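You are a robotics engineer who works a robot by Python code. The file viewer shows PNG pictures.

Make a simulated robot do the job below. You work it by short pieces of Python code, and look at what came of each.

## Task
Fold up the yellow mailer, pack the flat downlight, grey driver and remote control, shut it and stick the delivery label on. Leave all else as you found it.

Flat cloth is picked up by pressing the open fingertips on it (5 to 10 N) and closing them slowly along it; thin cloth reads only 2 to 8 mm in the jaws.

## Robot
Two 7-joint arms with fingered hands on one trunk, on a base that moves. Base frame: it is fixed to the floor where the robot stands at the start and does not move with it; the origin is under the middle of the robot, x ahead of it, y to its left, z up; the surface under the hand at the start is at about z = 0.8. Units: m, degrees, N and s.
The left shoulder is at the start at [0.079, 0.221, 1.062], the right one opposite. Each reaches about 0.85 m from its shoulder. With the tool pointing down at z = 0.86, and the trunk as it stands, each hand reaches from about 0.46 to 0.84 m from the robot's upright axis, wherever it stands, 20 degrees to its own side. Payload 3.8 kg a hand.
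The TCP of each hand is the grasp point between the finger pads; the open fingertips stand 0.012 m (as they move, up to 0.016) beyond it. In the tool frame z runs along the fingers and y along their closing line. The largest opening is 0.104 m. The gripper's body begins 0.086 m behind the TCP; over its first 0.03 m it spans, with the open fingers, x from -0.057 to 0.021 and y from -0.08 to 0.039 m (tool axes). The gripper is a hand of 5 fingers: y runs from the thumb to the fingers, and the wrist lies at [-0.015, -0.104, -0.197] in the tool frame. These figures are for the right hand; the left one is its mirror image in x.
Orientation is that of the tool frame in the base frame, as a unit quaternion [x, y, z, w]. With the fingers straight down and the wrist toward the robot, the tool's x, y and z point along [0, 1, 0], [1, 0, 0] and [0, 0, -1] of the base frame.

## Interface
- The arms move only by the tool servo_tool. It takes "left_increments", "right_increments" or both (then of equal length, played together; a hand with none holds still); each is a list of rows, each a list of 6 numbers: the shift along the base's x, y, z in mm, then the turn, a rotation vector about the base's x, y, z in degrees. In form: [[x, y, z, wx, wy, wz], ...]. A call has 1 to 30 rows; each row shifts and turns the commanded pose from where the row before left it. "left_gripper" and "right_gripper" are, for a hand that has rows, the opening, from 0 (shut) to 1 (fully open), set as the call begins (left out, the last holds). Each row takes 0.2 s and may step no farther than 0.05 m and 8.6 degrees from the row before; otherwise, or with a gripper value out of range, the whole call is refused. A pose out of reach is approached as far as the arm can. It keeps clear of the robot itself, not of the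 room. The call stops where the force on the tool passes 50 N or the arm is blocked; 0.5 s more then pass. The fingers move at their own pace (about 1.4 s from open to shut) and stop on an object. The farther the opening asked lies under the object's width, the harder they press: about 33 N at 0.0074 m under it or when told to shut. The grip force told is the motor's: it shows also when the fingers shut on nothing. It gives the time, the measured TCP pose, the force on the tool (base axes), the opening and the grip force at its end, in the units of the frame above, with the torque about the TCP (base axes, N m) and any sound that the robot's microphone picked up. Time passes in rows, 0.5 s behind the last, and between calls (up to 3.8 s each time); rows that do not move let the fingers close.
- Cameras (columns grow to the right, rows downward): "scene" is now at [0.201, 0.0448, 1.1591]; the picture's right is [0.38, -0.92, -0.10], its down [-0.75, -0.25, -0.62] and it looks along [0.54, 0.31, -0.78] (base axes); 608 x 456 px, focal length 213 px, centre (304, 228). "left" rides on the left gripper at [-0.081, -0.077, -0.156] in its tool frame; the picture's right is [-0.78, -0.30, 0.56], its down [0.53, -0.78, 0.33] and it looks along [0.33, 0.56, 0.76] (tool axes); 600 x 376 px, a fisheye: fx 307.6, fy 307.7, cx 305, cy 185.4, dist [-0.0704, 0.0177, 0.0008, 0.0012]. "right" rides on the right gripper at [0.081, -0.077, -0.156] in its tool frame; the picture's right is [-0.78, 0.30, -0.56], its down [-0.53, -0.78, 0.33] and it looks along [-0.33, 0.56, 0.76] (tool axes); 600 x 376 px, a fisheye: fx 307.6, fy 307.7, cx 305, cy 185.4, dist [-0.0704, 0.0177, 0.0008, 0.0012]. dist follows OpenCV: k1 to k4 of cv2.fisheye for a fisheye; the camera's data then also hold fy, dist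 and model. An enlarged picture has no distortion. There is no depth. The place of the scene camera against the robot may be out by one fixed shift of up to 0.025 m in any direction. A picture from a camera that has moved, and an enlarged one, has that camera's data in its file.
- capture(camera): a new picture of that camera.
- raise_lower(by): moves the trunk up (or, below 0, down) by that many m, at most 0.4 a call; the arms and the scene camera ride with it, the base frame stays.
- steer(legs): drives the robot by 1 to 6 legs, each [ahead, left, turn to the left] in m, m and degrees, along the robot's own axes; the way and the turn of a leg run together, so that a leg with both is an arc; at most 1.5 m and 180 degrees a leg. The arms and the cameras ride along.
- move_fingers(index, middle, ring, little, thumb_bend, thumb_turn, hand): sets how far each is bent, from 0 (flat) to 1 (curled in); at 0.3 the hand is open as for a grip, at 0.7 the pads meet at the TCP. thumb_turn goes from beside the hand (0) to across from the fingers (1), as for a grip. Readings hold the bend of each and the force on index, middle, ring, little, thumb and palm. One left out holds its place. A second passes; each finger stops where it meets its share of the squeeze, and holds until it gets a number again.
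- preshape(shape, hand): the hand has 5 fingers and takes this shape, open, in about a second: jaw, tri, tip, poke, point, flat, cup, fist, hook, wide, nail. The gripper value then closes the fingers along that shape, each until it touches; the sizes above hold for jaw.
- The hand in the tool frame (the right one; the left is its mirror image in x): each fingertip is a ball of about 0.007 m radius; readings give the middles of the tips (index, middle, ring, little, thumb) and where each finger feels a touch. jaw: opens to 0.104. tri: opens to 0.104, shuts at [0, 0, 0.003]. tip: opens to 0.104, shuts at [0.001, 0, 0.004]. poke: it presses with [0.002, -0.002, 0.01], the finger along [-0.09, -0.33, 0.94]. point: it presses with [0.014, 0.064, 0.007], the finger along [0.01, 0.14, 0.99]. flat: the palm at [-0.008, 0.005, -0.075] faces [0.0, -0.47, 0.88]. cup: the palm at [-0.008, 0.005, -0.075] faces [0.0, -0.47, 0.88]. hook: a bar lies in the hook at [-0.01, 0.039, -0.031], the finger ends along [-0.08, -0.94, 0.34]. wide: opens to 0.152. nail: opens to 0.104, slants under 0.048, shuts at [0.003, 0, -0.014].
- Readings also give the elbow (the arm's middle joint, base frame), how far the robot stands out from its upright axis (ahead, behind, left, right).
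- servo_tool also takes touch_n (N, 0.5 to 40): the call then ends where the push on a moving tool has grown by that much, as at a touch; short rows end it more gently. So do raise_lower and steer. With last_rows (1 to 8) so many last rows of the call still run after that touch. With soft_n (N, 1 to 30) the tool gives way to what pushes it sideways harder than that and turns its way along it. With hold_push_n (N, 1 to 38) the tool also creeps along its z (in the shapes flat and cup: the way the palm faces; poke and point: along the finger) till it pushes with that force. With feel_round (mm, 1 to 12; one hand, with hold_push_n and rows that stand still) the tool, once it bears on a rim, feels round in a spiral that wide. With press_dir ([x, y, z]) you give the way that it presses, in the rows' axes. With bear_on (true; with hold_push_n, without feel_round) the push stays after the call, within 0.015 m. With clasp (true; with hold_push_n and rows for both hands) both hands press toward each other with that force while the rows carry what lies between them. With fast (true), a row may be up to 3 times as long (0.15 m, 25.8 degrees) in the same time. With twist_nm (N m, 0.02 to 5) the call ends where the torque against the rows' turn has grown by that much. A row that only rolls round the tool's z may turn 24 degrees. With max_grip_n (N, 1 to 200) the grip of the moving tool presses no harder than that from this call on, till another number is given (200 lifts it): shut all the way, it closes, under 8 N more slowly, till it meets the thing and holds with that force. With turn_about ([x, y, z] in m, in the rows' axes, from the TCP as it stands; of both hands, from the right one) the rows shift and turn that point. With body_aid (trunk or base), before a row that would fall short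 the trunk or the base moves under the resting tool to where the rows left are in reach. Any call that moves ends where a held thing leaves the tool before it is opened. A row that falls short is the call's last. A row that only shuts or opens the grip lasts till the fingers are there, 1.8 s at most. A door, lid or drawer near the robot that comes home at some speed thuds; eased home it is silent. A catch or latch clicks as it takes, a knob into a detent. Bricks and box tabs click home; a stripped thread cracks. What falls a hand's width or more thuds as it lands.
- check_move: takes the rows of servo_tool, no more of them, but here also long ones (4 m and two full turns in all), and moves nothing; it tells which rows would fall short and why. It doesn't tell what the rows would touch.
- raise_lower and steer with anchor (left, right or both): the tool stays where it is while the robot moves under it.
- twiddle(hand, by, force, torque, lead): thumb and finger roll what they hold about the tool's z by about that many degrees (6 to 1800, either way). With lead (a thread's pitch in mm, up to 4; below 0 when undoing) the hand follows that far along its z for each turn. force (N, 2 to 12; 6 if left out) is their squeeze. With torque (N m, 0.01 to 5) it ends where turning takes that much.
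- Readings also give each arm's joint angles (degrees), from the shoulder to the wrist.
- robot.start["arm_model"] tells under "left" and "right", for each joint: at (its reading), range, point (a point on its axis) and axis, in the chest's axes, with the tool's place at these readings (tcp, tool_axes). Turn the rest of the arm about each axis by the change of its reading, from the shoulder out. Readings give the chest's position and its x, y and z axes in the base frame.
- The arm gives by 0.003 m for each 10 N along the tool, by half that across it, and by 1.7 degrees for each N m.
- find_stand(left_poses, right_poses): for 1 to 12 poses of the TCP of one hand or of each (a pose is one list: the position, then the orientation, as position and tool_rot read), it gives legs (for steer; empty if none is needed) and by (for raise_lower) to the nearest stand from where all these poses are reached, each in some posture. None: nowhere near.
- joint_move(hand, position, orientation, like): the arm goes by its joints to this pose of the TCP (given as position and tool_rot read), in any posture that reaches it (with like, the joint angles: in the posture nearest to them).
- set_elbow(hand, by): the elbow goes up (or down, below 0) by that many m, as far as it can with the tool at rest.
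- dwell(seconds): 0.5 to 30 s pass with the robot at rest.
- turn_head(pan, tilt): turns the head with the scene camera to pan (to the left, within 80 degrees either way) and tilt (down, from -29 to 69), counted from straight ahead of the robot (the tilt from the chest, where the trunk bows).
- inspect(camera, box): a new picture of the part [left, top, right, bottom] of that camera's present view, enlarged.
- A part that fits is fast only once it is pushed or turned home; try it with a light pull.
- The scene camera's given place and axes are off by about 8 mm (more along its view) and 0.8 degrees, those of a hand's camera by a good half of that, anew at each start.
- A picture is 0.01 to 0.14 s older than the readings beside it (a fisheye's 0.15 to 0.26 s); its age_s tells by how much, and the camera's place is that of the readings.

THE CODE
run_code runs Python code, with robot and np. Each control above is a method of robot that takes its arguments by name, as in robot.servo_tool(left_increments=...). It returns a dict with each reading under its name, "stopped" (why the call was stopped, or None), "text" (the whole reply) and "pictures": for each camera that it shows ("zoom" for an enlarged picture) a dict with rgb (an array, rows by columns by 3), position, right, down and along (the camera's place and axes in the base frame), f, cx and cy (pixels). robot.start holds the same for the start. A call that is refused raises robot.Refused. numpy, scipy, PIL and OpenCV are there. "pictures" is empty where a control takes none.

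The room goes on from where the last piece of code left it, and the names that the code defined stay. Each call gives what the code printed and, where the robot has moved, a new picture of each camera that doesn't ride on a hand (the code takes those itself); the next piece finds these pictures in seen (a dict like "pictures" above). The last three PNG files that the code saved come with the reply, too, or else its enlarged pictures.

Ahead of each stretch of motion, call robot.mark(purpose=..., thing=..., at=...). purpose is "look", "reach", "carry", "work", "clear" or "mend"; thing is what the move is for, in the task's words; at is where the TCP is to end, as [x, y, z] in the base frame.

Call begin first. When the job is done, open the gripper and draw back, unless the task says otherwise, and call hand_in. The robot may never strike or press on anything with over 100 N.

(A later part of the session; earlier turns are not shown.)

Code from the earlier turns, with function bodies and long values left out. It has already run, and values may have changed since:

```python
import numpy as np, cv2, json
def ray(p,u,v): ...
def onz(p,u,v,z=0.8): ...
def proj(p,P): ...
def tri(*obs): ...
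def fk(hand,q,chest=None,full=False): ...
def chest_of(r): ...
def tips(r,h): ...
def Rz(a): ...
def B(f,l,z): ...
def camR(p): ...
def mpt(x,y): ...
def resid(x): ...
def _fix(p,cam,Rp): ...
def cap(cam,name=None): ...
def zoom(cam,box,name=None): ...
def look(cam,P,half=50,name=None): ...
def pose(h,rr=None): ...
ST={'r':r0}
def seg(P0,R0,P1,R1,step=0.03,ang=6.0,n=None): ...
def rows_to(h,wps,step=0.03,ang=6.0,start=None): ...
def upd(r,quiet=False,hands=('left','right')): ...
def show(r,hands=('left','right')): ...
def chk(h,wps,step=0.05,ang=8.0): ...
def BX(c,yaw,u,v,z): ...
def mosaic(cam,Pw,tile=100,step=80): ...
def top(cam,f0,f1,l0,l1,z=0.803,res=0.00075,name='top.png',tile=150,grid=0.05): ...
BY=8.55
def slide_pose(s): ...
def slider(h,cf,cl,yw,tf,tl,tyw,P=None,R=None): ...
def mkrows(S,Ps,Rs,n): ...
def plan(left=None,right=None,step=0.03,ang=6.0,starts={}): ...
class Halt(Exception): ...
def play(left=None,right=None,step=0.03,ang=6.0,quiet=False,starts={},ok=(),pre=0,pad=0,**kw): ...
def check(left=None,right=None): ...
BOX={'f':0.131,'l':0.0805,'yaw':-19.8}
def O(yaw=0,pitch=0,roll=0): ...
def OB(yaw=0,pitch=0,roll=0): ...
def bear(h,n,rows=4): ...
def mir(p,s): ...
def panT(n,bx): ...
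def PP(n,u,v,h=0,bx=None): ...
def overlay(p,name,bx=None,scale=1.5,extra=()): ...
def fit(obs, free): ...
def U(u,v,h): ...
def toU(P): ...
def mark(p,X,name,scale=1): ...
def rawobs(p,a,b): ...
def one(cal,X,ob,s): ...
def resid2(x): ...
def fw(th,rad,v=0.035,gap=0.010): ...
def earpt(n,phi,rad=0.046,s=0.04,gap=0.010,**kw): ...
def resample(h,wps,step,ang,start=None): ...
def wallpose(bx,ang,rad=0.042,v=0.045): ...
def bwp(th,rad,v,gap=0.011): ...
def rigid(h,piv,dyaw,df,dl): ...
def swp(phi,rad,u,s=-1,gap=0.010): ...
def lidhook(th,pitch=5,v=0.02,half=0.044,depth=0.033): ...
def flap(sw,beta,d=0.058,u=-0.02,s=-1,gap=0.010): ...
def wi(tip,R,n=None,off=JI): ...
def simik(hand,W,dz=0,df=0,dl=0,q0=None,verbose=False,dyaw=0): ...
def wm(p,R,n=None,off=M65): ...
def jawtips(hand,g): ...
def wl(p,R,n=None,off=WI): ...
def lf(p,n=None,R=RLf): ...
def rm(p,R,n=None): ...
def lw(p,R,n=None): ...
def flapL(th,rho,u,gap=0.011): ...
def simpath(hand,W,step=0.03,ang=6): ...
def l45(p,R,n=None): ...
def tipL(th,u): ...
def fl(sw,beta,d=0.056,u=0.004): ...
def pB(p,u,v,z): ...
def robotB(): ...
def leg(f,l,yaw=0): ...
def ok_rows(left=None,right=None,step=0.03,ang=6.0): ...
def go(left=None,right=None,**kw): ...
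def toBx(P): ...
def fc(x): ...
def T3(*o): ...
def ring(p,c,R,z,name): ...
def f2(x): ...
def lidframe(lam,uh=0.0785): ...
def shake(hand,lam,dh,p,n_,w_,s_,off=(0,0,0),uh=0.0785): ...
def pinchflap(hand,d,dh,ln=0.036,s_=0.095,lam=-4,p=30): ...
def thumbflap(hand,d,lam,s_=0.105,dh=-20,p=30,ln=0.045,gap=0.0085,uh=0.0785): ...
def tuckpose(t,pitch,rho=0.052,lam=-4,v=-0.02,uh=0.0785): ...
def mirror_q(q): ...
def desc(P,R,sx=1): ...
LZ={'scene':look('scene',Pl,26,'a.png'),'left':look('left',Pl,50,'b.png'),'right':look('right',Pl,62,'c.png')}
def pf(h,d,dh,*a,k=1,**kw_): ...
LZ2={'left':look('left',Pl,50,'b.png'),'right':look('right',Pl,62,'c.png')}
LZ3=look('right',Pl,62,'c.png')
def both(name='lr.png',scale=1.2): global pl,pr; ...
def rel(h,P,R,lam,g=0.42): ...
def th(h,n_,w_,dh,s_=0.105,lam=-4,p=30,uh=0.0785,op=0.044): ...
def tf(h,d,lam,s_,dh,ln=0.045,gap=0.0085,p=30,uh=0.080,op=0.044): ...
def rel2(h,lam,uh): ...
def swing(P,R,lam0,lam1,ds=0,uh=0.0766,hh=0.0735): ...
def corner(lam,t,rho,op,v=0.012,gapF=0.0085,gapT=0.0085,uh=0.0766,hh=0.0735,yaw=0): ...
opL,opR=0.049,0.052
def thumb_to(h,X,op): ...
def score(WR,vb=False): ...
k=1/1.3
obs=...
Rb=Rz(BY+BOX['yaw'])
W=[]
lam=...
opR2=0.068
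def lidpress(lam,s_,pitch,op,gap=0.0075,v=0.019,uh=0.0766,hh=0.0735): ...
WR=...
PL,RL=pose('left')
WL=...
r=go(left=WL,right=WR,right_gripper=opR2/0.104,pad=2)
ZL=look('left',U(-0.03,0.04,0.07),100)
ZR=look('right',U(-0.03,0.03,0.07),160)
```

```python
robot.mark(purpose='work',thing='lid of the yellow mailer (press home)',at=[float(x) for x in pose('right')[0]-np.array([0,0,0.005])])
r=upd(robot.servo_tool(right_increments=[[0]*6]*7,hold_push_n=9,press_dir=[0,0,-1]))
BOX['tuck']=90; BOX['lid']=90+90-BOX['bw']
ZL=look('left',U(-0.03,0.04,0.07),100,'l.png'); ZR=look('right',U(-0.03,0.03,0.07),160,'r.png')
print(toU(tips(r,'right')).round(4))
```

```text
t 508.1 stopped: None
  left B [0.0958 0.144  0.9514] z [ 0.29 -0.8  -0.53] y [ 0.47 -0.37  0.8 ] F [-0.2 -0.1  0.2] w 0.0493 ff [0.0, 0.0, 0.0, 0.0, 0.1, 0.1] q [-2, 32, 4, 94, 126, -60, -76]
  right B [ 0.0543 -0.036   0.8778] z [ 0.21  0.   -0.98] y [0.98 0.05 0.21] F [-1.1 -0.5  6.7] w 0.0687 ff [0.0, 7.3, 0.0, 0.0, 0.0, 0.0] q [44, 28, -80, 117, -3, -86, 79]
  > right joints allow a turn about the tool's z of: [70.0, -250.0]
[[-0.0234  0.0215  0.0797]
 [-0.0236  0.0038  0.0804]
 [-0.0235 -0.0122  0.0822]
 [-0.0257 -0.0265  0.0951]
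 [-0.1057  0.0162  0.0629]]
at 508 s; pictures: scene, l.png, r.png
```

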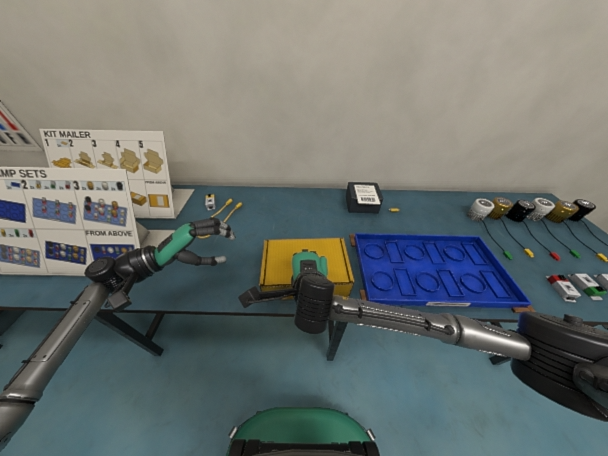

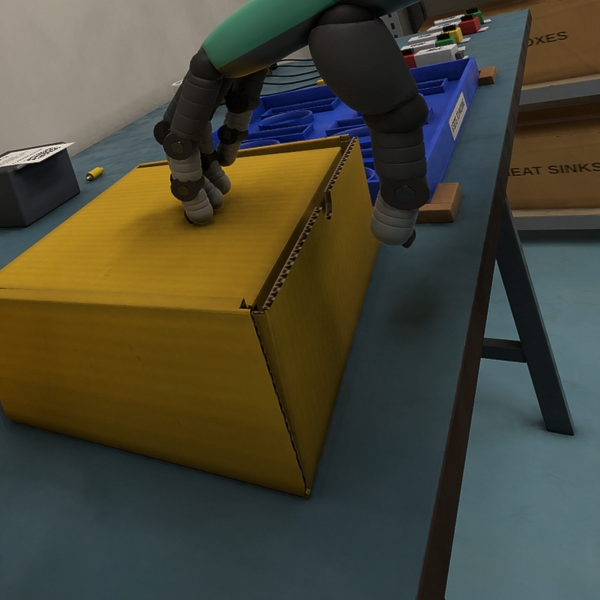

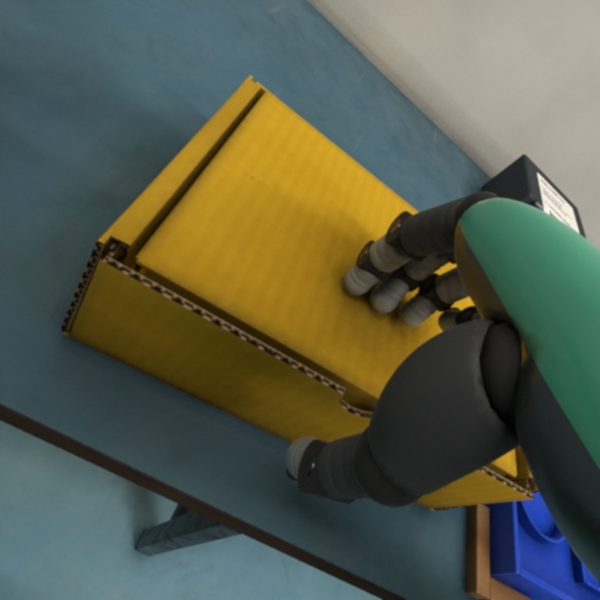

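```python
l2,r2,r3=LZ2['left'],LZ2['right'],LZ3; l1,r1=LZ['left'],LZ['right']
LB={}
for nm,o in dict(BL=[(l2,183,238),(r2,113.5,325),(r3,168.5,356),(r1,131,297),(l1,188.5,257)],BR=[(l2,308,279),(r2,339,276),(r3,353,241),(r1,375,274.5),(l1,290.5,286)],
                 FL=[(l2,289,466),(r3,310,529),(l1,302,455)],FR=[(r2,392,513),(r3,533,388),(l2,425,493)],barL=[(l2,238,407),(r3,246,506),(l1,252,405)],barR=[(r2,425,447),(r3,522,335),(l2,418,450),(r1,391,489)]).items():
    X,e=T3(*o); LB[nm]=X; print(nm,X.round(4),e)
    oo=[q for q in o if q[0]['cam']=='right']
    if len(oo)>1: X,e=T3(*oo); print('   right only',X.round(4),e)
for nm,(a,b) in dict(BL=(168.5,356),BR=(353,241),FR=(533,388),FL=(310,529),barL=(246,506),barR=(522,335)).items(): print(nm,toBx(onz(r3,a,b,0.876)).round(4))
ps=cap('scene'); zs=look('scene',B(0.44,-0.28,0.86),24,'a.png')
zc=look('scene',B(0.37,0.27,0.805),40,'b.png')
```

```text
BL [ 0.4948 -0.2387  0.876 ] [0.0006, 0.0005, 0.0026, 0.0007, 0.0025]
   right only [ 0.4941 -0.2387  0.8753] [0.0013, 0.0016, 0.0004]
BR [ 0.4964 -0.3158  0.8741] [0.001, 0.0005, 0.0027, 0.0008, 0.0031]
   right only [ 0.4941 -0.3156  0.8745] [0.0011, 0.0017, 0.0006]
FL [ 0.3812 -0.2378  0.8744] [0.0004, 0.0024, 0.002]
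FR [ 0.3813 -0.3148  0.8732] [0.0008, 0.0024, 0.0026]
   right only [ 0.3791 -0.3144  0.8735] [0.0013, 0.0013]
barL [ 0.4078 -0.2278  0.8723] [0.0004, 0.0023, 0.0021]
barR [ 0.4048 -0.3267  0.8732] [0.0008, 0.0028, 0.0021, 0.0002]
   right only [ 0.4059 -0.327   0.8712] [0.0013, 0.0021, 0.0008]
BL [ 0.4902 -0.2389  0.876 ]
BR [ 0.4889 -0.3149  0.876 ]
FR [ 0.3748 -0.3134  0.876 ]
FL [ 0.3759 -0.2371  0.876 ]
barL [ 0.3998 -0.2269  0.876 ]
barR [ 0.3973 -0.3246  0.876 ]
at 508 s; pictures: a.png, b.png
```

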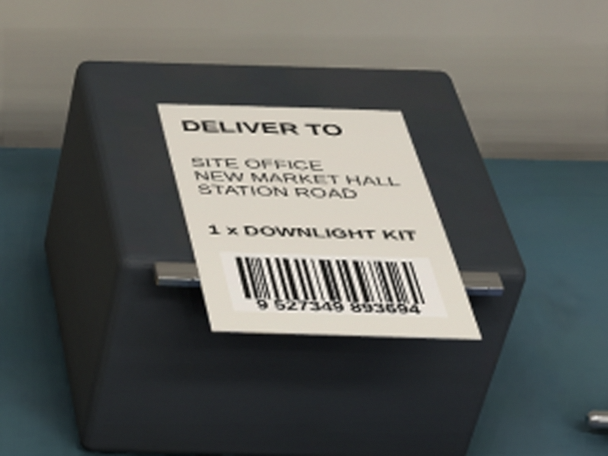

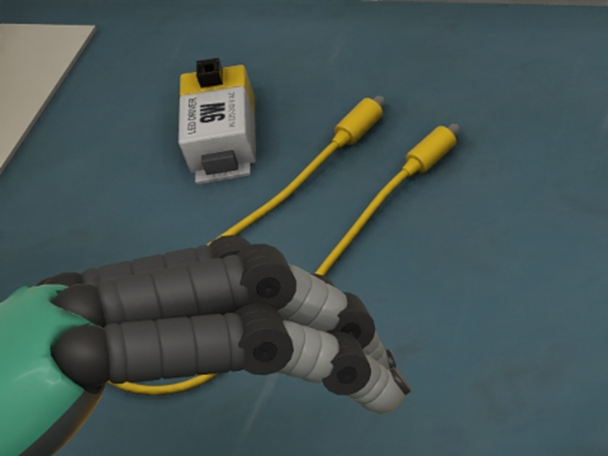

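```python
RG=OB(4,51); PG=B(0.393,-0.272,0.878)
PR,RR=pose('right')
WR=[(PR+np.array([0,0,0.012]),RR,2),(PR+np.array([0,0,0.06]),RR),(B(0.20,-0.17,0.97),OB(4,35)),(B(0.335,-0.268,0.915),RG),(B(0.352,-0.274,0.893),RG)]
W=simpath('right',WR+[(B(0.368,-0.273,0.880),RG),(PG,RG)]); o=simik('right',W); ch=chest_of(ST['r'])
for (P,R),q in zip(W,o):
    pts=fk('right',q[:7],ch,True)[2]
    print(q.round(0).astype(int),'tcp',toBx(P).round(3),'cam',toBx(P+R@np.array([0.081,-0.077,-0.156])).round(3),'wrist',toBx(pts[5]).round(3),'elbow',toBx(pts[3]).round(3))
print([toBx(U(u,v,0.077)).round(3) for u,v in ((0.077,-0.117),(-0.077,-0.117))])
check(right=WR+[(PG,RG)])
```

```text
[ 44  28 -79 118  -2 -87  79   0   0] tcp [ 0.054 -0.036  0.884] cam [-0.057  0.041  1.02 ] wrist [-0.088 -0.057  1.055] elbow [-0.148 -0.38   1.038]
[ 45  28 -79 118  -2 -88  78   0   0] tcp [ 0.054 -0.036  0.89 ] cam [-0.057  0.041  1.025] wrist [-0.088 -0.057  1.061] elbow [-0.147 -0.38   1.039]
[ 47  27 -77 121   1 -92  76   0   0] tcp [ 0.054 -0.036  0.918] cam [-0.057  0.041  1.054] wrist [-0.088 -0.057  1.089] elbow [-0.139 -0.379  1.045]
[ 48  28 -75 123   2 -93  75   0   0] tcp [ 0.061 -0.042  0.939] cam [-0.053  0.034  1.073] wrist [-0.085 -0.064  1.108] elbow [-0.135 -0.384  1.053]
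[ 49  33 -74 123   1 -88  75   0   0] tcp [ 0.083 -0.062  0.944] cam [-0.04   0.013  1.071] wrist [-0.073 -0.084  1.104] elbow [-0.14  -0.404  1.061]
[ 49  37 -74 123  -1 -83  75   0   0] tcp [ 0.104 -0.082  0.949] cam [-0.026 -0.007  1.069] wrist [-0.06  -0.105  1.099] elbow [-0.146 -0.422  1.069]
[ 49  40 -73 123  -3 -78  76   0   0] tcp [ 0.125 -0.101  0.953] cam [-0.012 -0.028  1.066] wrist [-0.047 -0.126  1.094] elbow [-0.153 -0.438  1.077]
[ 49  43 -72 121  -5 -72  77   0   0] tcp [ 0.147 -0.121  0.958] cam [ 0.003 -0.048  1.063] wrist [-0.034 -0.147  1.088] elbow [-0.159 -0.451  1.084]
[ 49  46 -71 119  -7 -67  78   0   0] tcp [ 0.168 -0.141  0.963] cam [ 0.018 -0.069  1.06 ] wrist [-0.02  -0.168  1.082] elbow [-0.166 -0.463  1.091]
[ 49  49 -71 117 -10 -62  80   0   0] tcp [ 0.189 -0.16   0.968] cam [ 0.034 -0.09   1.056] wrist [-0.005 -0.188  1.075] elbow [-0.171 -0.472  1.097]
[ 48  50 -70 113 -14 -56  83   0   0] tcp [ 0.211 -0.178  0.965] cam [ 0.052 -0.108  1.045] wrist [ 0.012 -0.207  1.063] elbow [-0.175 -0.476  1.098]
[ 48  49 -70 108 -19 -51  87   0   0] tcp [ 0.234 -0.195  0.956] cam [ 0.071 -0.125  1.029] wrist [ 0.03  -0.224  1.044] elbow [-0.177 -0.475  1.095]
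[ 47  49 -69 102 -25 -45  91   0   0] tcp [ 0.256 -0.211  0.947] cam [ 0.09  -0.141  1.012] wrist [ 0.049 -0.241  1.025] elbow [-0.177 -0.471  1.091]
[ 46  47 -67  95 -32 -41  97   0   0] tcp [ 0.279 -0.227  0.938] cam [ 0.11  -0.158  0.995] wrist [ 0.068 -0.257  1.006] elbow [-0.175 -0.465  1.084]
[ 45  44 -66  87 -41 -36 104   0   0] tcp [ 0.302 -0.244  0.929] cam [ 0.13  -0.175  0.979] wrist [ 0.088 -0.274  0.987] elbow [-0.171 -0.456  1.077]
[ 45  41 -64  79 -52 -32 114   0   0] tcp [ 0.324 -0.26   0.919] cam [ 0.15  -0.191  0.961] wrist [ 0.108 -0.29   0.967] elbow [-0.165 -0.444  1.07 ]
[ 46  37 -65  69 -63 -29 126   0   0] tcp [ 0.344 -0.271  0.903] cam [ 0.169 -0.202  0.941] wrist [ 0.127 -0.301  0.946] elbow [-0.154 -0.427  1.065]
[ 49  32 -68  57 -73 -28 138   0   0] tcp [ 0.365 -0.273  0.883] cam [ 0.19  -0.204  0.921] wrist [ 0.147 -0.303  0.926] elbow [-0.135 -0.401  1.064]
[ 55  25 -72  42 -82 -27 151   0   0] tcp [ 0.393 -0.272  0.878] cam [ 0.218 -0.203  0.916] wrist [ 0.176 -0.302  0.921] elbow [-0.11  -0.366  1.072]
[array([ 0.202, -0.162,  0.88 ]), array([ 0.048, -0.169,  0.88 ])]
every row is in reach
at 508 s; pictures: scene
```

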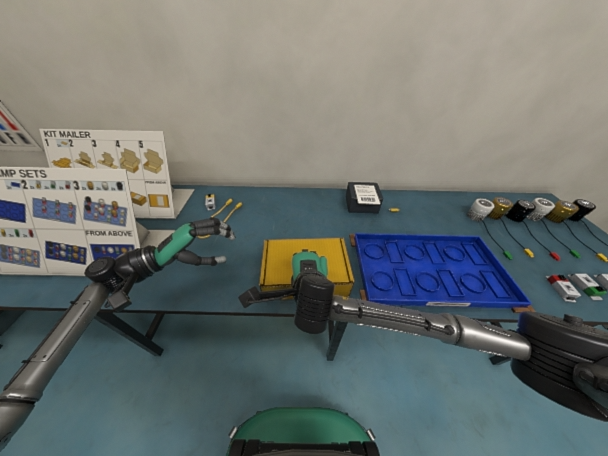

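```python
robot.mark(purpose='reach',thing='delivery label',at=[float(x) for x in PG])
r=go(right=WR,step=0.032,ang=7,right_gripper=0.30,pad=2)
ZR=look('right',B(0.41,-0.277,0.874),70,'r.png'); ZL=look('left',U(-0.03,0.04,0.07),100,'l.png')
Z1=look('scene',U(0.0,0,0.05),60,'z.png')
print(toBx(tips(r,'right')).round(4))
```

```text
t 512.3 stopped: None
  right B [ 0.3533 -0.2748  0.8887] z [ 0.77  0.06 -0.64] y [0.64 0.05 0.77] F [ 0.4 -0.1  0.8] w 0.0317 ff [0.0, 0.0, 0.0, 0.0, 0.1, 0.0] q [44, 34, -60, 64, -70, -25, 130]
  > right joints allow a turn about the tool's z of: [190.0, -50.0]
[[ 0.37   -0.2688  0.9028]
 [ 0.3714 -0.2839  0.9034]
 [ 0.3714 -0.3014  0.9062]
 [ 0.3633 -0.3169  0.9155]
 [ 0.3403 -0.2751  0.8687]]
at 512 s; pictures: scene, r.png, l.png, z.png
```

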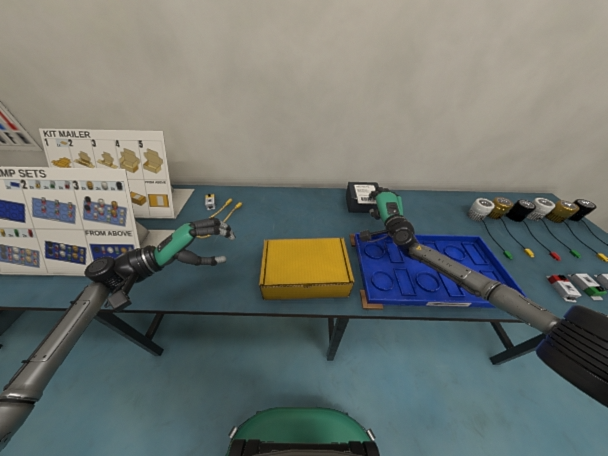

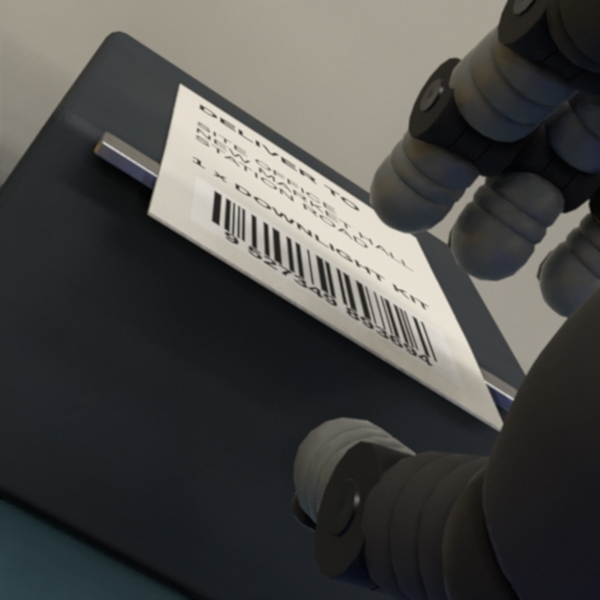

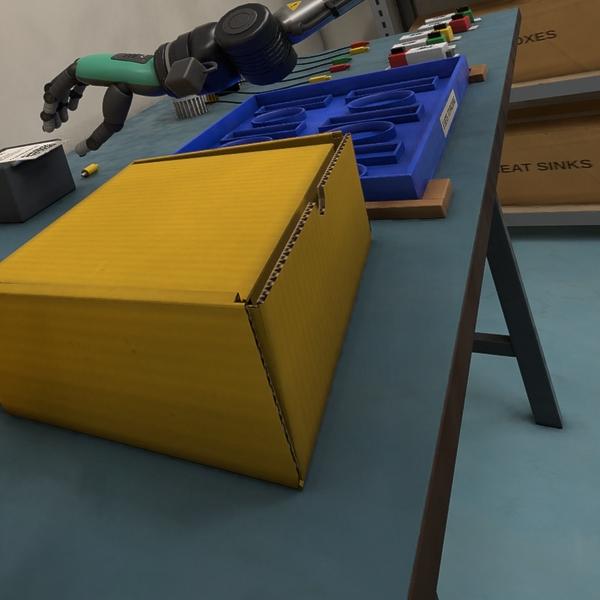

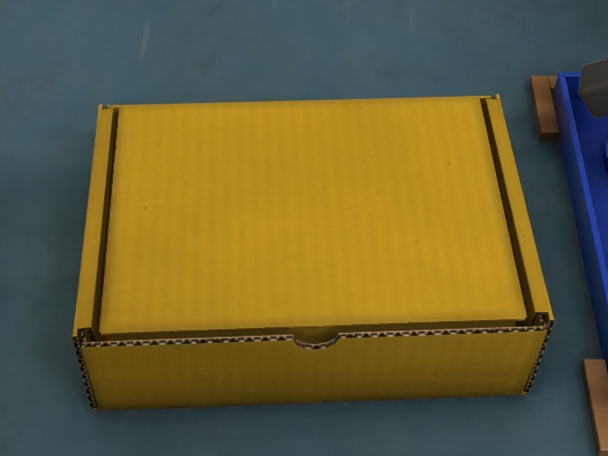

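```python
print(T3((ZR,148,213),(r3,310,529)),T3((ZR,501,431),(r3,533,388),(r2,392,513)),T3((ZR,180,84),(r3,168.5,356),(r2,113.5,325)))
print(T3((ZR,148,213),(r3,310,529),(l2,289,466),(zs,211,331)),T3((ZR,501,431),(r3,533,388),(r2,392,513),(zs,482,339)))
print(proj(ZR,tips(r,'right')).round(0))
k=1
obs=[(Z1,'fw',-0.149,0.113,79,343),(Z1,'fw',-0.149,-0.113,549,327),(Z1,'lid',0.2927,0.104,101,333),(Z1,'lid',0.2927,-0.104,526,318),(Z1,'lid',0.148,0.104,119,105),(Z1,'lid',0.148,-0.104,481,98),(Z1,'fw',-0.0745,0.113,95,409),(Z1,'fw',-0.0745,-0.113,527,393),
     (ZL,'fw',-0.149,0.113,256,305),(ZL,'fw',-0.0745,0.113,302,487),(ZL,'fw',-0.149,-0.113,348,135),(ZL,'lid',0.2927,-0.104,336,144)]
fit(obs,['f','l','yaw','fw','lid','bw']); print(toU(PP('lid',0.148,0)),toU(PP('lid',0.2927,0)))
overlay(Z1,'z.png'); overlay(ZL,'l.png',scale=1.2)
```

```text
(array([ 0.3728, -0.2364,  0.8788]), [0.0002, 0.0002]) (array([ 0.376 , -0.3129,  0.8771]), [0.0008, 0.0017, 0.0011]) (array([ 0.4901, -0.2388,  0.8779]), [0.0004, 0.0015, 0.0015])
(array([ 0.3787, -0.2369,  0.8748]), [0.0021, 0.0012, 0.002, 0.0025]) (array([ 0.3752, -0.3128,  0.8765]), [0.0015, 0.0009, 0.0021, 0.0028])
[[396. 205.]
 [467. 246.]
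 [556. 285.]
 [670. 305.]
 [325. 475.]]
{'f': 0.1204, 'l': -0.0483, 'yaw': 3.1, 'fw': 87.6, 'lid': 90.8, 'bw': 90.4} res mm [1.6 2.1 1.  1.6 2.6 2.  2.8 3.5 1.  2.4 2.  0.8]
[ 0.074  -0.      0.0735] [-0.0707 -0.      0.0704]
at 512 s; pictures: z.png, l.png
```

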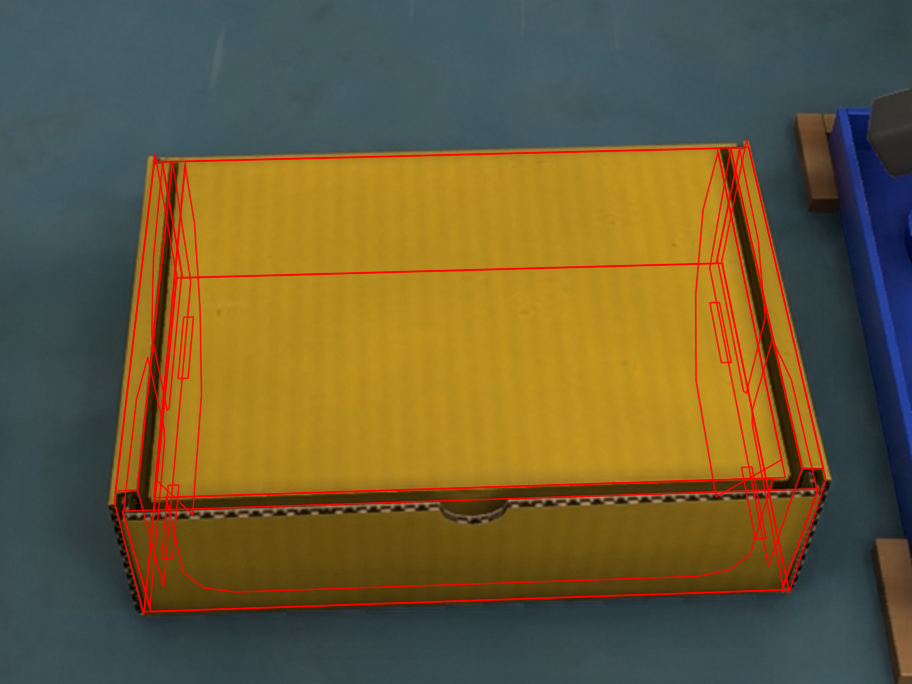

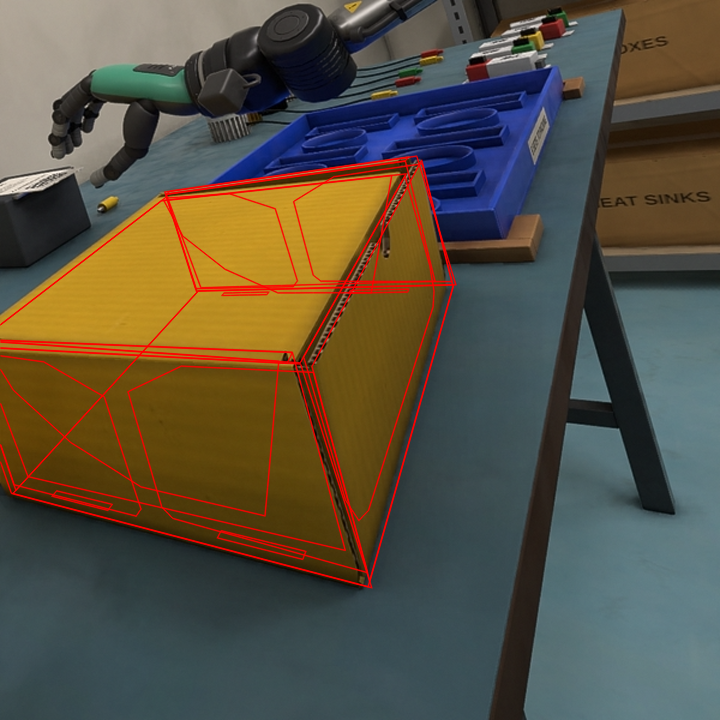

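```python
Rb=Rz(BY+BOX['yaw'])
PG=B(0.391,-0.271,0.8800)
robot.mark(purpose='reach',thing='delivery label',at=[float(x) for x in PG])
r=go(right=[(B(0.368,-0.272,0.8805),RG,2),(PG,RG,3)])
r=upd(robot.servo_tool(right_increments=[[0]*6],right_gripper=0,max_grip_n=7),hands=('right',))
print(toBx(tips(r,'right')).round(4)); print(r['right_touch'],r['right_ft_torque'])
ZR=look('right',B(0.41,-0.277,0.874),75,'r.png'); ZL=look('left',B(0.43,-0.277,0.874),40,'l.png')
Z1=look('scene',B(0.42,-0.277,0.874),30,'z.png')
```

```text
t 513.6 stopped: None
  right B [ 0.3902 -0.2718  0.88  ] z [ 0.78  0.05 -0.63] y [0.62 0.05 0.78] F [-0.2 -0.4  0.2] w 0.0317 ff [0.0, 0.0, 0.1, 0.0, 0.0, 0.1] q [51, 25, -64, 45, -86, -25, 147]
  > right joints allow a turn about the tool's z of: [110.0, -20.0]
t 515.3 stopped: None
  right B [ 0.3901 -0.2733  0.8814] z [ 0.78  0.05 -0.62] y [0.62 0.05 0.78] F [-1.8 -0.6  3.8] w 0.0001 ff [6.0, 0.7, 0.6, 0.1, 1.7, 0.1] q [51, 25, -64, 46, -86, -25, 147]
  > right joints allow a turn about the tool's z of: [110.0, -20.0]
[[ 0.3983 -0.2664  0.8832]
 [ 0.3969 -0.2843  0.885 ]
 [ 0.3954 -0.3012  0.8857]
 [ 0.3854 -0.3164  0.8917]
 [ 0.3873 -0.2734  0.8719]]
[[0.007, 0.0032, 0.0065], [-0.0104, 0.002, 0.0054], [-0.0281, -0.0005, 0.0027], None, [0.0, -0.0067, -0.0092]] [0.04, -0.09, 0.01]
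at 515 s; pictures: scene, r.png, l.png, z.png
```

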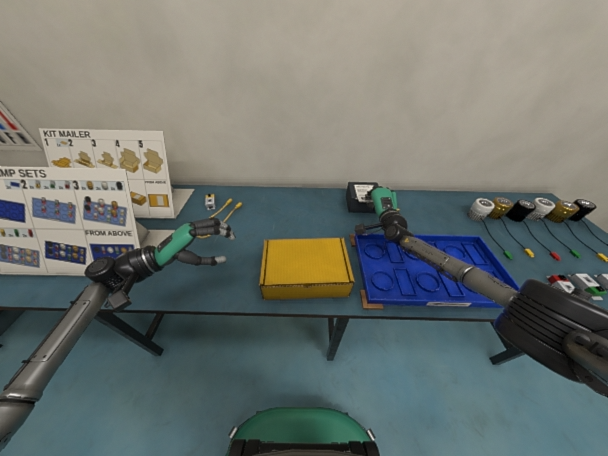

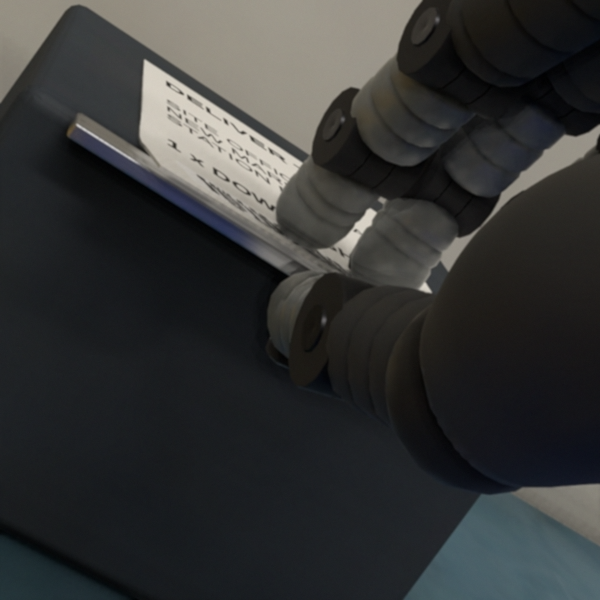

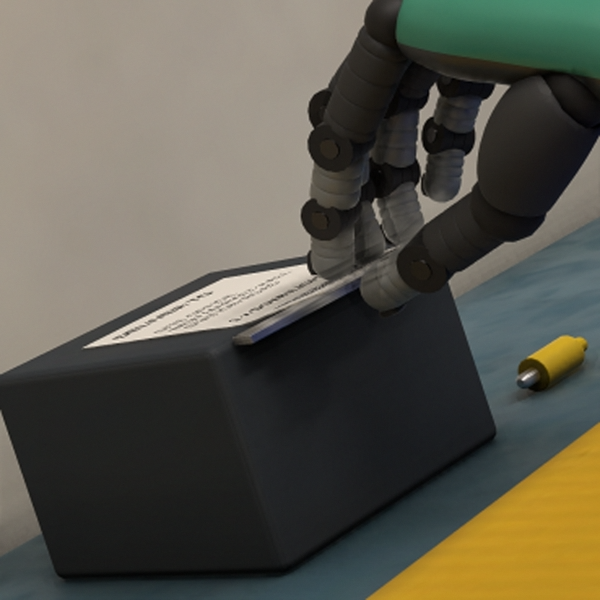

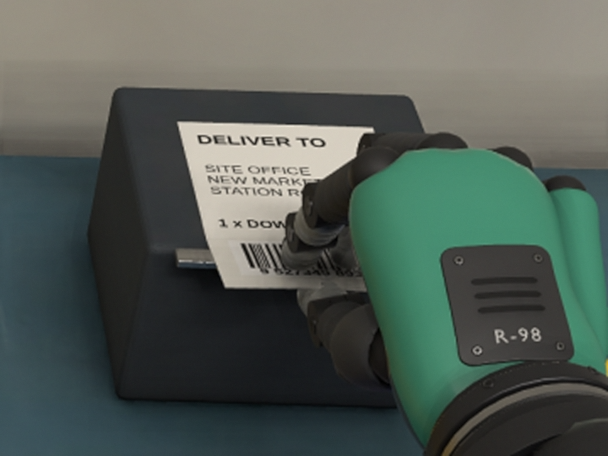

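```python
P0,R0=pose('right')
dB=lambda f,l,z: Rz(BY)@np.array([f,l,z])
robot.mark(purpose='work',thing='delivery label (peel off the dispenser)',at=[float(x) for x in P0+dB(0.01,0,0.075)])
r=go(right=[(P0+dB(0.0005,0,0.006),R0,2),(P0+dB(0.003,0,0.02),R0,3)],max_grip_n=12,pad=2)
print(toBx(tips(r,'right')).round(4)); print(r['right_touch'],r['right_ft_torque'])
ZR=look('right',B(0.42,-0.277,0.88),80,'r.png'); ZL=look('left',B(0.43,-0.277,0.884),40,'l.png')
Z1=look('scene',B(0.42,-0.277,0.874),30,'z.png')
```

```text
t 516.9 stopped: None
  right B [ 0.3929 -0.2718  0.8992] z [ 0.78  0.05 -0.63] y [0.62 0.05 0.78] F [-0.3  0.3  0.3] w 0.0001 ff [6.6, 3.1, 0.1, 0.0, 10.4, 0.0] q [51, 26, -62, 50, -80, -23, 140]
  > right joints allow a turn about the tool's z of: [120.0, -30.0]
[[ 0.3988 -0.2642  0.9004]
 [ 0.3997 -0.2827  0.9023]
 [ 0.3948 -0.2996  0.9017]
 [ 0.3883 -0.3148  0.9095]
 [ 0.391  -0.2716  0.8944]]
[[0.007, -0.0003, 0.0037], [-0.0114, 0.0015, 0.0033], None, None, [0.0001, 0.0002, 0.0023]] [-0.02, 0.01, 0.0]
at 517 s; pictures: scene, r.png, l.png, z.png
```

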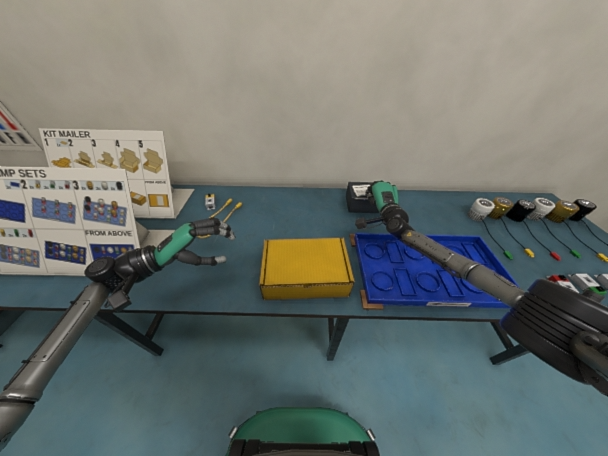

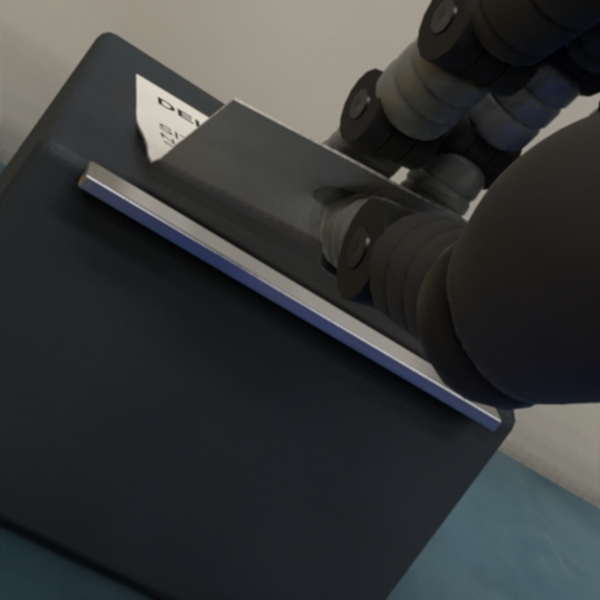

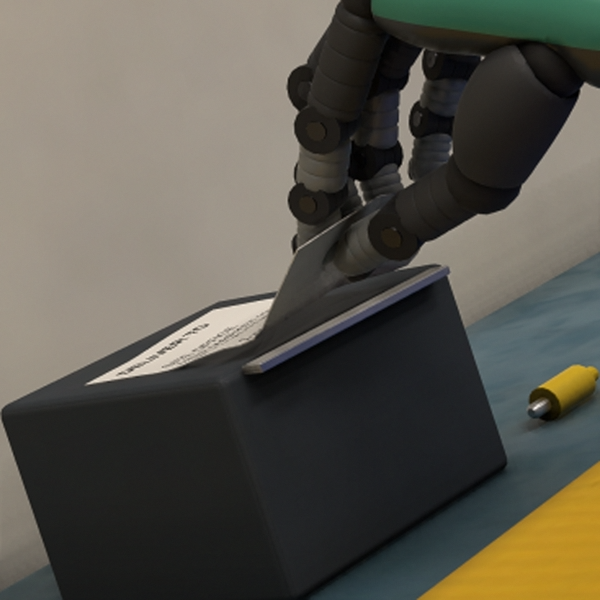

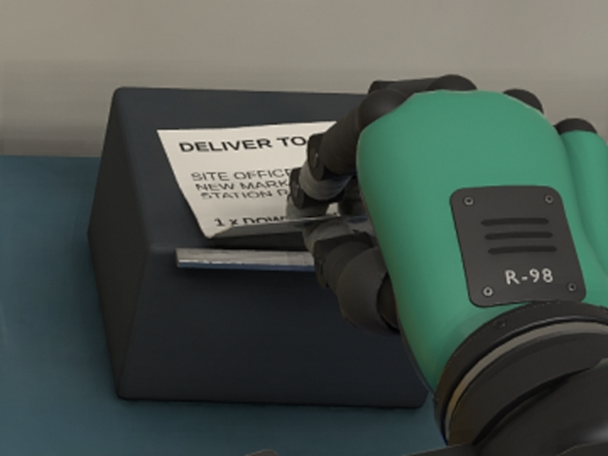

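```python
P0,R0=pose('right')
WR=[(P0+dB(0.0,0.002,0.04),OB(4,56)),(B(0.36,-0.255,0.975),OB(4,64)),(B(0.26,-0.19,0.985),OB(2,72))]
o=simik('right',simpath('right',WR),verbose=True)
robot.mark(purpose='carry',thing='delivery label',at=[float(x) for x in U(-0.045,0,0.10)])
r=go(right=WR,step=0.02,ang=4,pad=3)
P,R=pose('right')
ZR=look('right',P+R[:,2]*0.04,110,'r.png'); ZL=look('left',P+R[:,2]*0.04,60,'l.png')
Z1=look('scene',P+R[:,2]*0.04,45,'z.png')
```

```text
[[ 50  29 -60  54 -79 -25 138   0   0]
 [ 48  31 -59  60 -79 -28 136   0   0]
 [ 46  34 -58  67 -79 -32 134   0   0]
 [ 43  35 -58  74 -79 -36 131   0   0]
 [ 40  36 -58  79 -78 -40 128   0   0]
 [ 37  37 -58  84 -78 -44 125   0   0]
 [ 34  37 -58  88 -79 -48 123   0   0]
 [ 32  37 -59  92 -80 -52 121   0   0]]
t 519.8 stopped: None
  right B [ 0.2614 -0.1912  0.9866] z [ 0.95  0.03 -0.31] y [0.31 0.   0.95] F [ 0.  -0.4 -0.3] w 0.0001 ff [6.9, 3.1, 0.0, 0.1, 10.0, 0.0] q [32, 36, -58, 92, -80, -52, 120]
  > right joints allow a turn about the tool's z of: [160.0, -120.0]
at 520 s; pictures: scene, r.png, l.png, z.png
```

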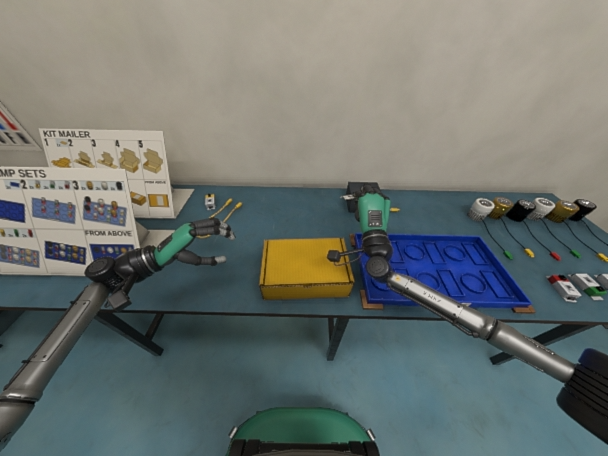

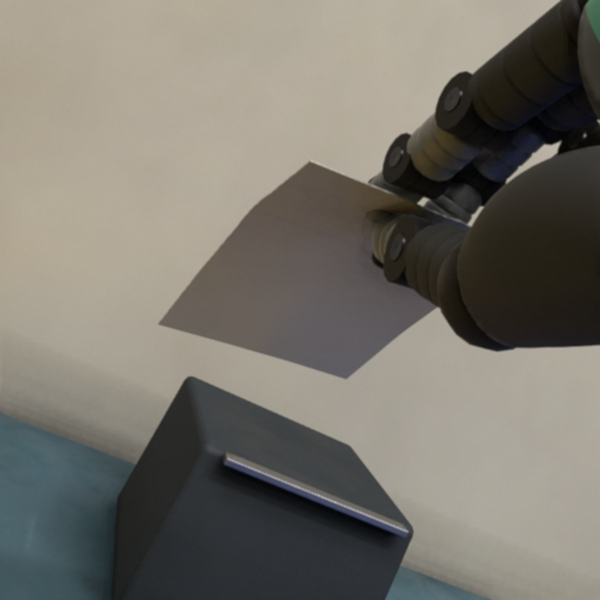

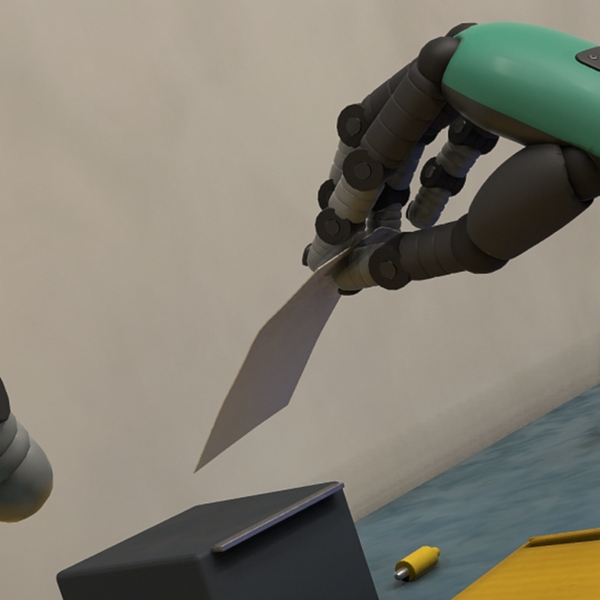

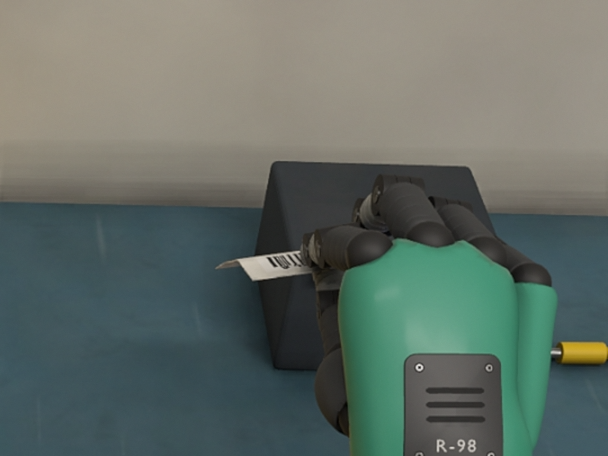

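```python
LT={}
for nm,o in dict(farL=[(ZR,159,324),(ZL,194,472),(Z1,215,267)],farR=[(ZR,346,378),(ZL,288,405)],kinkL=[(ZR,248,213),(ZL,260,331),(Z1,238,259)],nearL=[(ZR,310,162),(ZL,352,246),(Z1,253,281)]).items():
    X,e=tri(*o); X2,e2=tri(*o[:2]); LT[nm]=(X2-P)@R; print(nm,toBx(X).round(4),e,'| 2 cams',toBx(X2).round(4),e2,'tool',LT[nm].round(4))
print(np.linalg.norm(LT['farL']-LT['farR']),np.linalg.norm(LT['farL']-LT['kinkL']),np.linalg.norm(LT['nearL']-LT['kinkL']))
print(r['right_fingertips'],r['right_touch'])
```

```text
farL [ 0.3422 -0.1591  0.924 ] [0.0007, 0.001, 0.001] | 2 cams [ 0.3442 -0.16    0.9241] [0.0003, 0.0003] tool [ 0.0284 -0.0339  0.0989]
farR [ 0.3491 -0.2367  0.9331] [0.0003, 0.0003] | 2 cams [ 0.3491 -0.2367  0.9331] [0.0003, 0.0003] tool [-0.0483 -0.0239  0.0985]
kinkL [ 0.2841 -0.1561  0.9713] [0.0005, 0.0013, 0.0012] | 2 cams [ 0.2851 -0.156   0.9717] [0.0007, 0.0007] tool [ 0.0344 -0.0068  0.0281]
nearL [ 0.2372 -0.1548  0.9904] [0.0037, 0.0032, 0.0027] | 2 cams [ 0.2326 -0.1524  0.989 ] [0.0027, 0.0027] tool [ 0.0396 -0.0065 -0.027 ]
0.07733542142712461 0.07600189626333766 0.05538884126881552
[[0.0077, 0.0039, 0.0035], [-0.0109, 0.0071, 0.0028], [-0.0279, 0.0018, -0.0016], [-0.0427, 0.0031, -0.0123], [-0.0004, -0.0058, 0.0032]] [[0.0063, -0.0019, 0.0036], [-0.0121, 0.001, 0.0031], None, None, [-0.0002, -0.0008, 0.0034]]
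at 520 s; pictures: none, as the robot has not moved
```

```python
for a,b in ((347,293),(385,290),(430,280),(485,273),(540,243)):
    o_,d_=ray(ZL,a,b); X=o_+d_*((P-o_)@R[:,0])/(d_@R[:,0]); print(((X-P)@R).round(4),(toBx(X)-toBx(P)).round(4))
bL=LT['farL']-LT['farR']; bL/=np.linalg.norm(bL)
aL=np.array([0,0,1.]); aL-=bL*(aL@bL); aL/=np.linalg.norm(aL); nL=np.cross(aL,bL)
FM=(LT['farL']+LT['farR'])/2; print(bL,aL,nL,FM)
def labR(pitch):
    e=np.radians(90-pitch); Wd=Rb@np.array([[0,1.,0],[np.sin(e),0,np.cos(e)],[np.cos(e),0,-np.sin(e)]]).T
    return Wd@np.c_[bL,nL,aL].T
print((labR(72).T@OB(2,72)).round(2))
HL=0.0755
R1=labR(74); P1=U(0.059,0,HL)-R1@FM; print('touch-down TCP',toU(P1))
P2=U(-0.0395,toU(P1)[1],0.103)
WRc=[(B(0.16,-0.09,0.965),labR(73)),(P1+np.array([0,0,0.015]),R1)]
o=simik('right',simpath('right',WRc+[(P1,R1),(P2,R1)]),verbose=True)
RLd=O(-90,0)
WLc=[(U(0.02,0.13,0.17),O(-70,20)),(U(0.04,0.075,0.15),RLd)]
Wt=simpath('left',WLc+[(U(0.044,0,0.12),RLd),(U(0.044,0,0.086),RLd),(U(-0.045,0,0.086),RLd),(U(-0.045,-0.026,0.086),RLd)]); o=simik('left',Wt)
for (P_,R_),q in zip(Wt,o): print(q.round(0).astype(int),desc(P_,R_,-1))
```

```text
[-0.     -0.0091  0.0094] [ 0.0061  0.0003 -0.0115]
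[-0.     -0.017  -0.0051] [-0.0101 -0.0002 -0.0146]
[ 0.     -0.0241 -0.023 ] [-0.0293 -0.0007 -0.0159]
[ 0.     -0.0338 -0.0424] [-0.0507 -0.0013 -0.0191]
[-0.     -0.0365 -0.0653] [-0.0734 -0.0019 -0.0145]
[ 0.9915 -0.1299  0.0049] [-0.0048  0.0006  1.    ] [0.1299 0.9915 0.    ] [-0.01   -0.0289  0.0987]
[[ 0.99  0.12 -0.02]
 [-0.12  0.99  0.  ]
 [ 0.02 -0.    1.  ]]
touch-down TCP [-0.0276  0.0057  0.1315]
[[ 30  35 -59  94 -80 -55 119   0   0]
 [ 28  34 -60  96 -81 -58 117   0   0]
 [ 26  32 -61  97 -82 -61 116   0   0]
 [ 24  30 -63  98 -84 -63 115   0   0]
 [ 23  28 -64  99 -85 -66 114   0   0]
 [ 21  26 -66  99 -88 -68 113   0   0]
 [ 19  24 -68 100 -90 -71 112   0   0]
 [ 18  23 -70 100 -93 -73 112   0   0]
 [ 17  21 -71  96 -95 -75 114   0   0]
 [ 16  20 -73  92 -97 -77 118   0   0]]
[  0  35   1  97 121 -58 -73   0   0] [-0.008  0.185  0.149] z [ 0.23 -0.76 -0.61] y [ 0.44 -0.48  0.76] wrist [-0.086  0.391  0.186] cam [-0.148  0.304  0.203]
[  3  38  -3  99 117 -56 -69   0   0] [-0.004  0.176  0.152] z [ 0.21 -0.7  -0.68] y [ 0.42 -0.56  0.71] wrist [-0.075  0.379  0.21 ] cam [-0.14   0.294  0.218]
[  7  41  -6 100 112 -55 -64   0   0] [0.001 0.167 0.156] z [ 0.18 -0.64 -0.75] y [ 0.41 -0.64  0.65] wrist [-0.064  0.366  0.233] cam [-0.132  0.282  0.233]
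[ 11  43 -11 101 106 -55 -59   0   0] [0.006 0.158 0.159] z [ 0.16 -0.57 -0.8 ] y [ 0.39 -0.71  0.59] wrist [-0.054  0.35   0.255] cam [-0.124  0.269  0.248]
[ 17  44 -15 102 101 -56 -54   0   0] [0.01  0.149 0.163] z [ 0.15 -0.5  -0.86] y [ 0.37 -0.78  0.51] wrist [-0.043  0.333  0.277] cam [-0.116  0.254  0.262]
[ 22  45 -19 103  95 -58 -49   0   0] [0.015 0.14  0.166] z [ 0.13 -0.42 -0.9 ] y [ 0.35 -0.83  0.43] wrist [-0.033  0.314  0.298] cam [-0.108  0.239  0.276]
[ 28  44 -24 102  89 -62 -45   0   0] [0.02  0.131 0.17 ] z [ 0.12 -0.33 -0.94] y [ 0.32 -0.88  0.35] wrist [-0.023  0.293  0.318] cam [-0.1    0.222  0.289]
[ 34  42 -28  99  87 -66 -45   0   0] [0.024 0.12  0.166] z [ 0.09 -0.27 -0.96] y [ 0.27 -0.92  0.28] wrist [-0.007  0.273  0.326] cam [-0.088  0.21   0.294]
[ 39  39 -32  96  85 -71 -46   0   0] [0.028 0.109 0.162] z [ 0.06 -0.2  -0.98] y [ 0.2  -0.96  0.21] wrist [0.009 0.252 0.333] cam [-0.076  0.197  0.297]
[ 44  35 -36  92  83 -75 -48   0   0] [0.032 0.098 0.158] z [ 0.03 -0.14 -0.99] y [ 0.14 -0.98  0.14] wrist [0.025 0.229 0.339] cam [-0.064  0.183  0.3  ]
[ 48  32 -39  87  81 -79 -49   0   0] [0.036 0.086 0.154] z [ 0.02 -0.07 -1.  ] y [ 0.07 -0.99  0.07] wrist [0.041 0.205 0.343] cam [-0.053  0.168  0.303]
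[ 53  28 -43  82  80 -83 -51   0   0] [0.04  0.075 0.15 ] z [ 0. -0. -1.] y [ 0. -1.  0.] wrist [0.055 0.179 0.347] cam [-0.041  0.152  0.306]
[ 53  25 -45  80  77 -81 -51   0   0] [0.041 0.049 0.139] z [-0.  0. -1.] y [-0. -1. -0.] wrist [0.056 0.153 0.336] cam [-0.04   0.126  0.295]
[ 54  21 -47  77  76 -79 -50   0   0] [0.043 0.022 0.129] z [-0.  0. -1.] y [-0. -1. -0.] wrist [0.058 0.126 0.326] cam [-0.038  0.099  0.285]
[ 54  18 -48  74  74 -77 -50   0   0] [ 0.044 -0.     0.115] z [-0.  0. -1.] y [-0. -1. -0.] wrist [0.059 0.104 0.312] cam [-0.037  0.077  0.271]
[ 52  17 -49  71  73 -74 -53   0   0] [ 0.044 -0.     0.086] z [-0.  0. -1.] y [-0. -1. -0.] wrist [0.059 0.104 0.283] cam [-0.037  0.077  0.242]
[ 49  20 -49  80  72 -74 -48   0   0] [ 0.015 -0.     0.086] z [-0.  0. -1.] y [-0. -1. -0.] wrist [0.03  0.104 0.283] cam [-0.066  0.077  0.242]
[ 45  23 -49  88  71 -74 -44   0   0] [-0.013 -0.     0.086] z [-0.  0. -1.] y [-0. -1. -0.] wrist [0.002 0.104 0.283] cam [-0.094  0.077  0.242]
[ 42  26 -50  96  69 -73 -40   0   0] [-0.042 -0.     0.086] z [-0.  0. -1.] y [-0. -1. -0.] wrist [-0.027  0.104  0.283] cam [-0.123  0.077  0.242]
[ 43  23 -52  94  67 -73 -38   0   0] [-0.045 -0.026  0.086] z [-0.  0. -1.] y [-0. -1. -0.] wrist [-0.03   0.078  0.283] cam [-0.126  0.051  0.242]
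at 520 s; pictures: none, as the robot has not moved
```

```python
robot.mark(purpose='carry',thing='delivery label',at=[float(x) for x in P1])
r=go(left=WLc,right=WRc,step=0.025,ang=7,left_gripper=0.0,pad=3)
P,R=pose('right')
ZR=look('right',U(0.01,0,0.10),110,'r.png'); ZL=look('left',U(0.0,0,0.09),120,'l.png')
Z1=look('scene',U(0.0,0,0.09),50,'z.png')
```

```text
t 522.5 stopped: None
  left B [0.1548 0.0288 0.9547] z [-0.  0. -1.] y [ 0.06 -1.   -0.  ] F [-0.4  0.4 -0.4] w 0.0 ff [0.0, 0.0, 0.0, 0.0, 0.1, 0.0] q [54, 29, -44, 82, 80, -82, -51]
  right B [ 0.0922 -0.0417  0.948 ] z [ 0.96  0.06 -0.27] y [ 0.28 -0.11  0.95] F [ 0.4 -0.5 -0.2] w 0.0001 ff [7.0, 3.3, 0.1, 0.1, 10.2, 0.0] q [18, 22, -72, 99, -93, -74, 112]
  > left joints allow a turn about the tool's z of: [120.0, -130.0]
  > right joints allow a turn about the tool's z of: [90.0, -290.0]
at 523 s; pictures: scene, r.png, l.png, z.png
```

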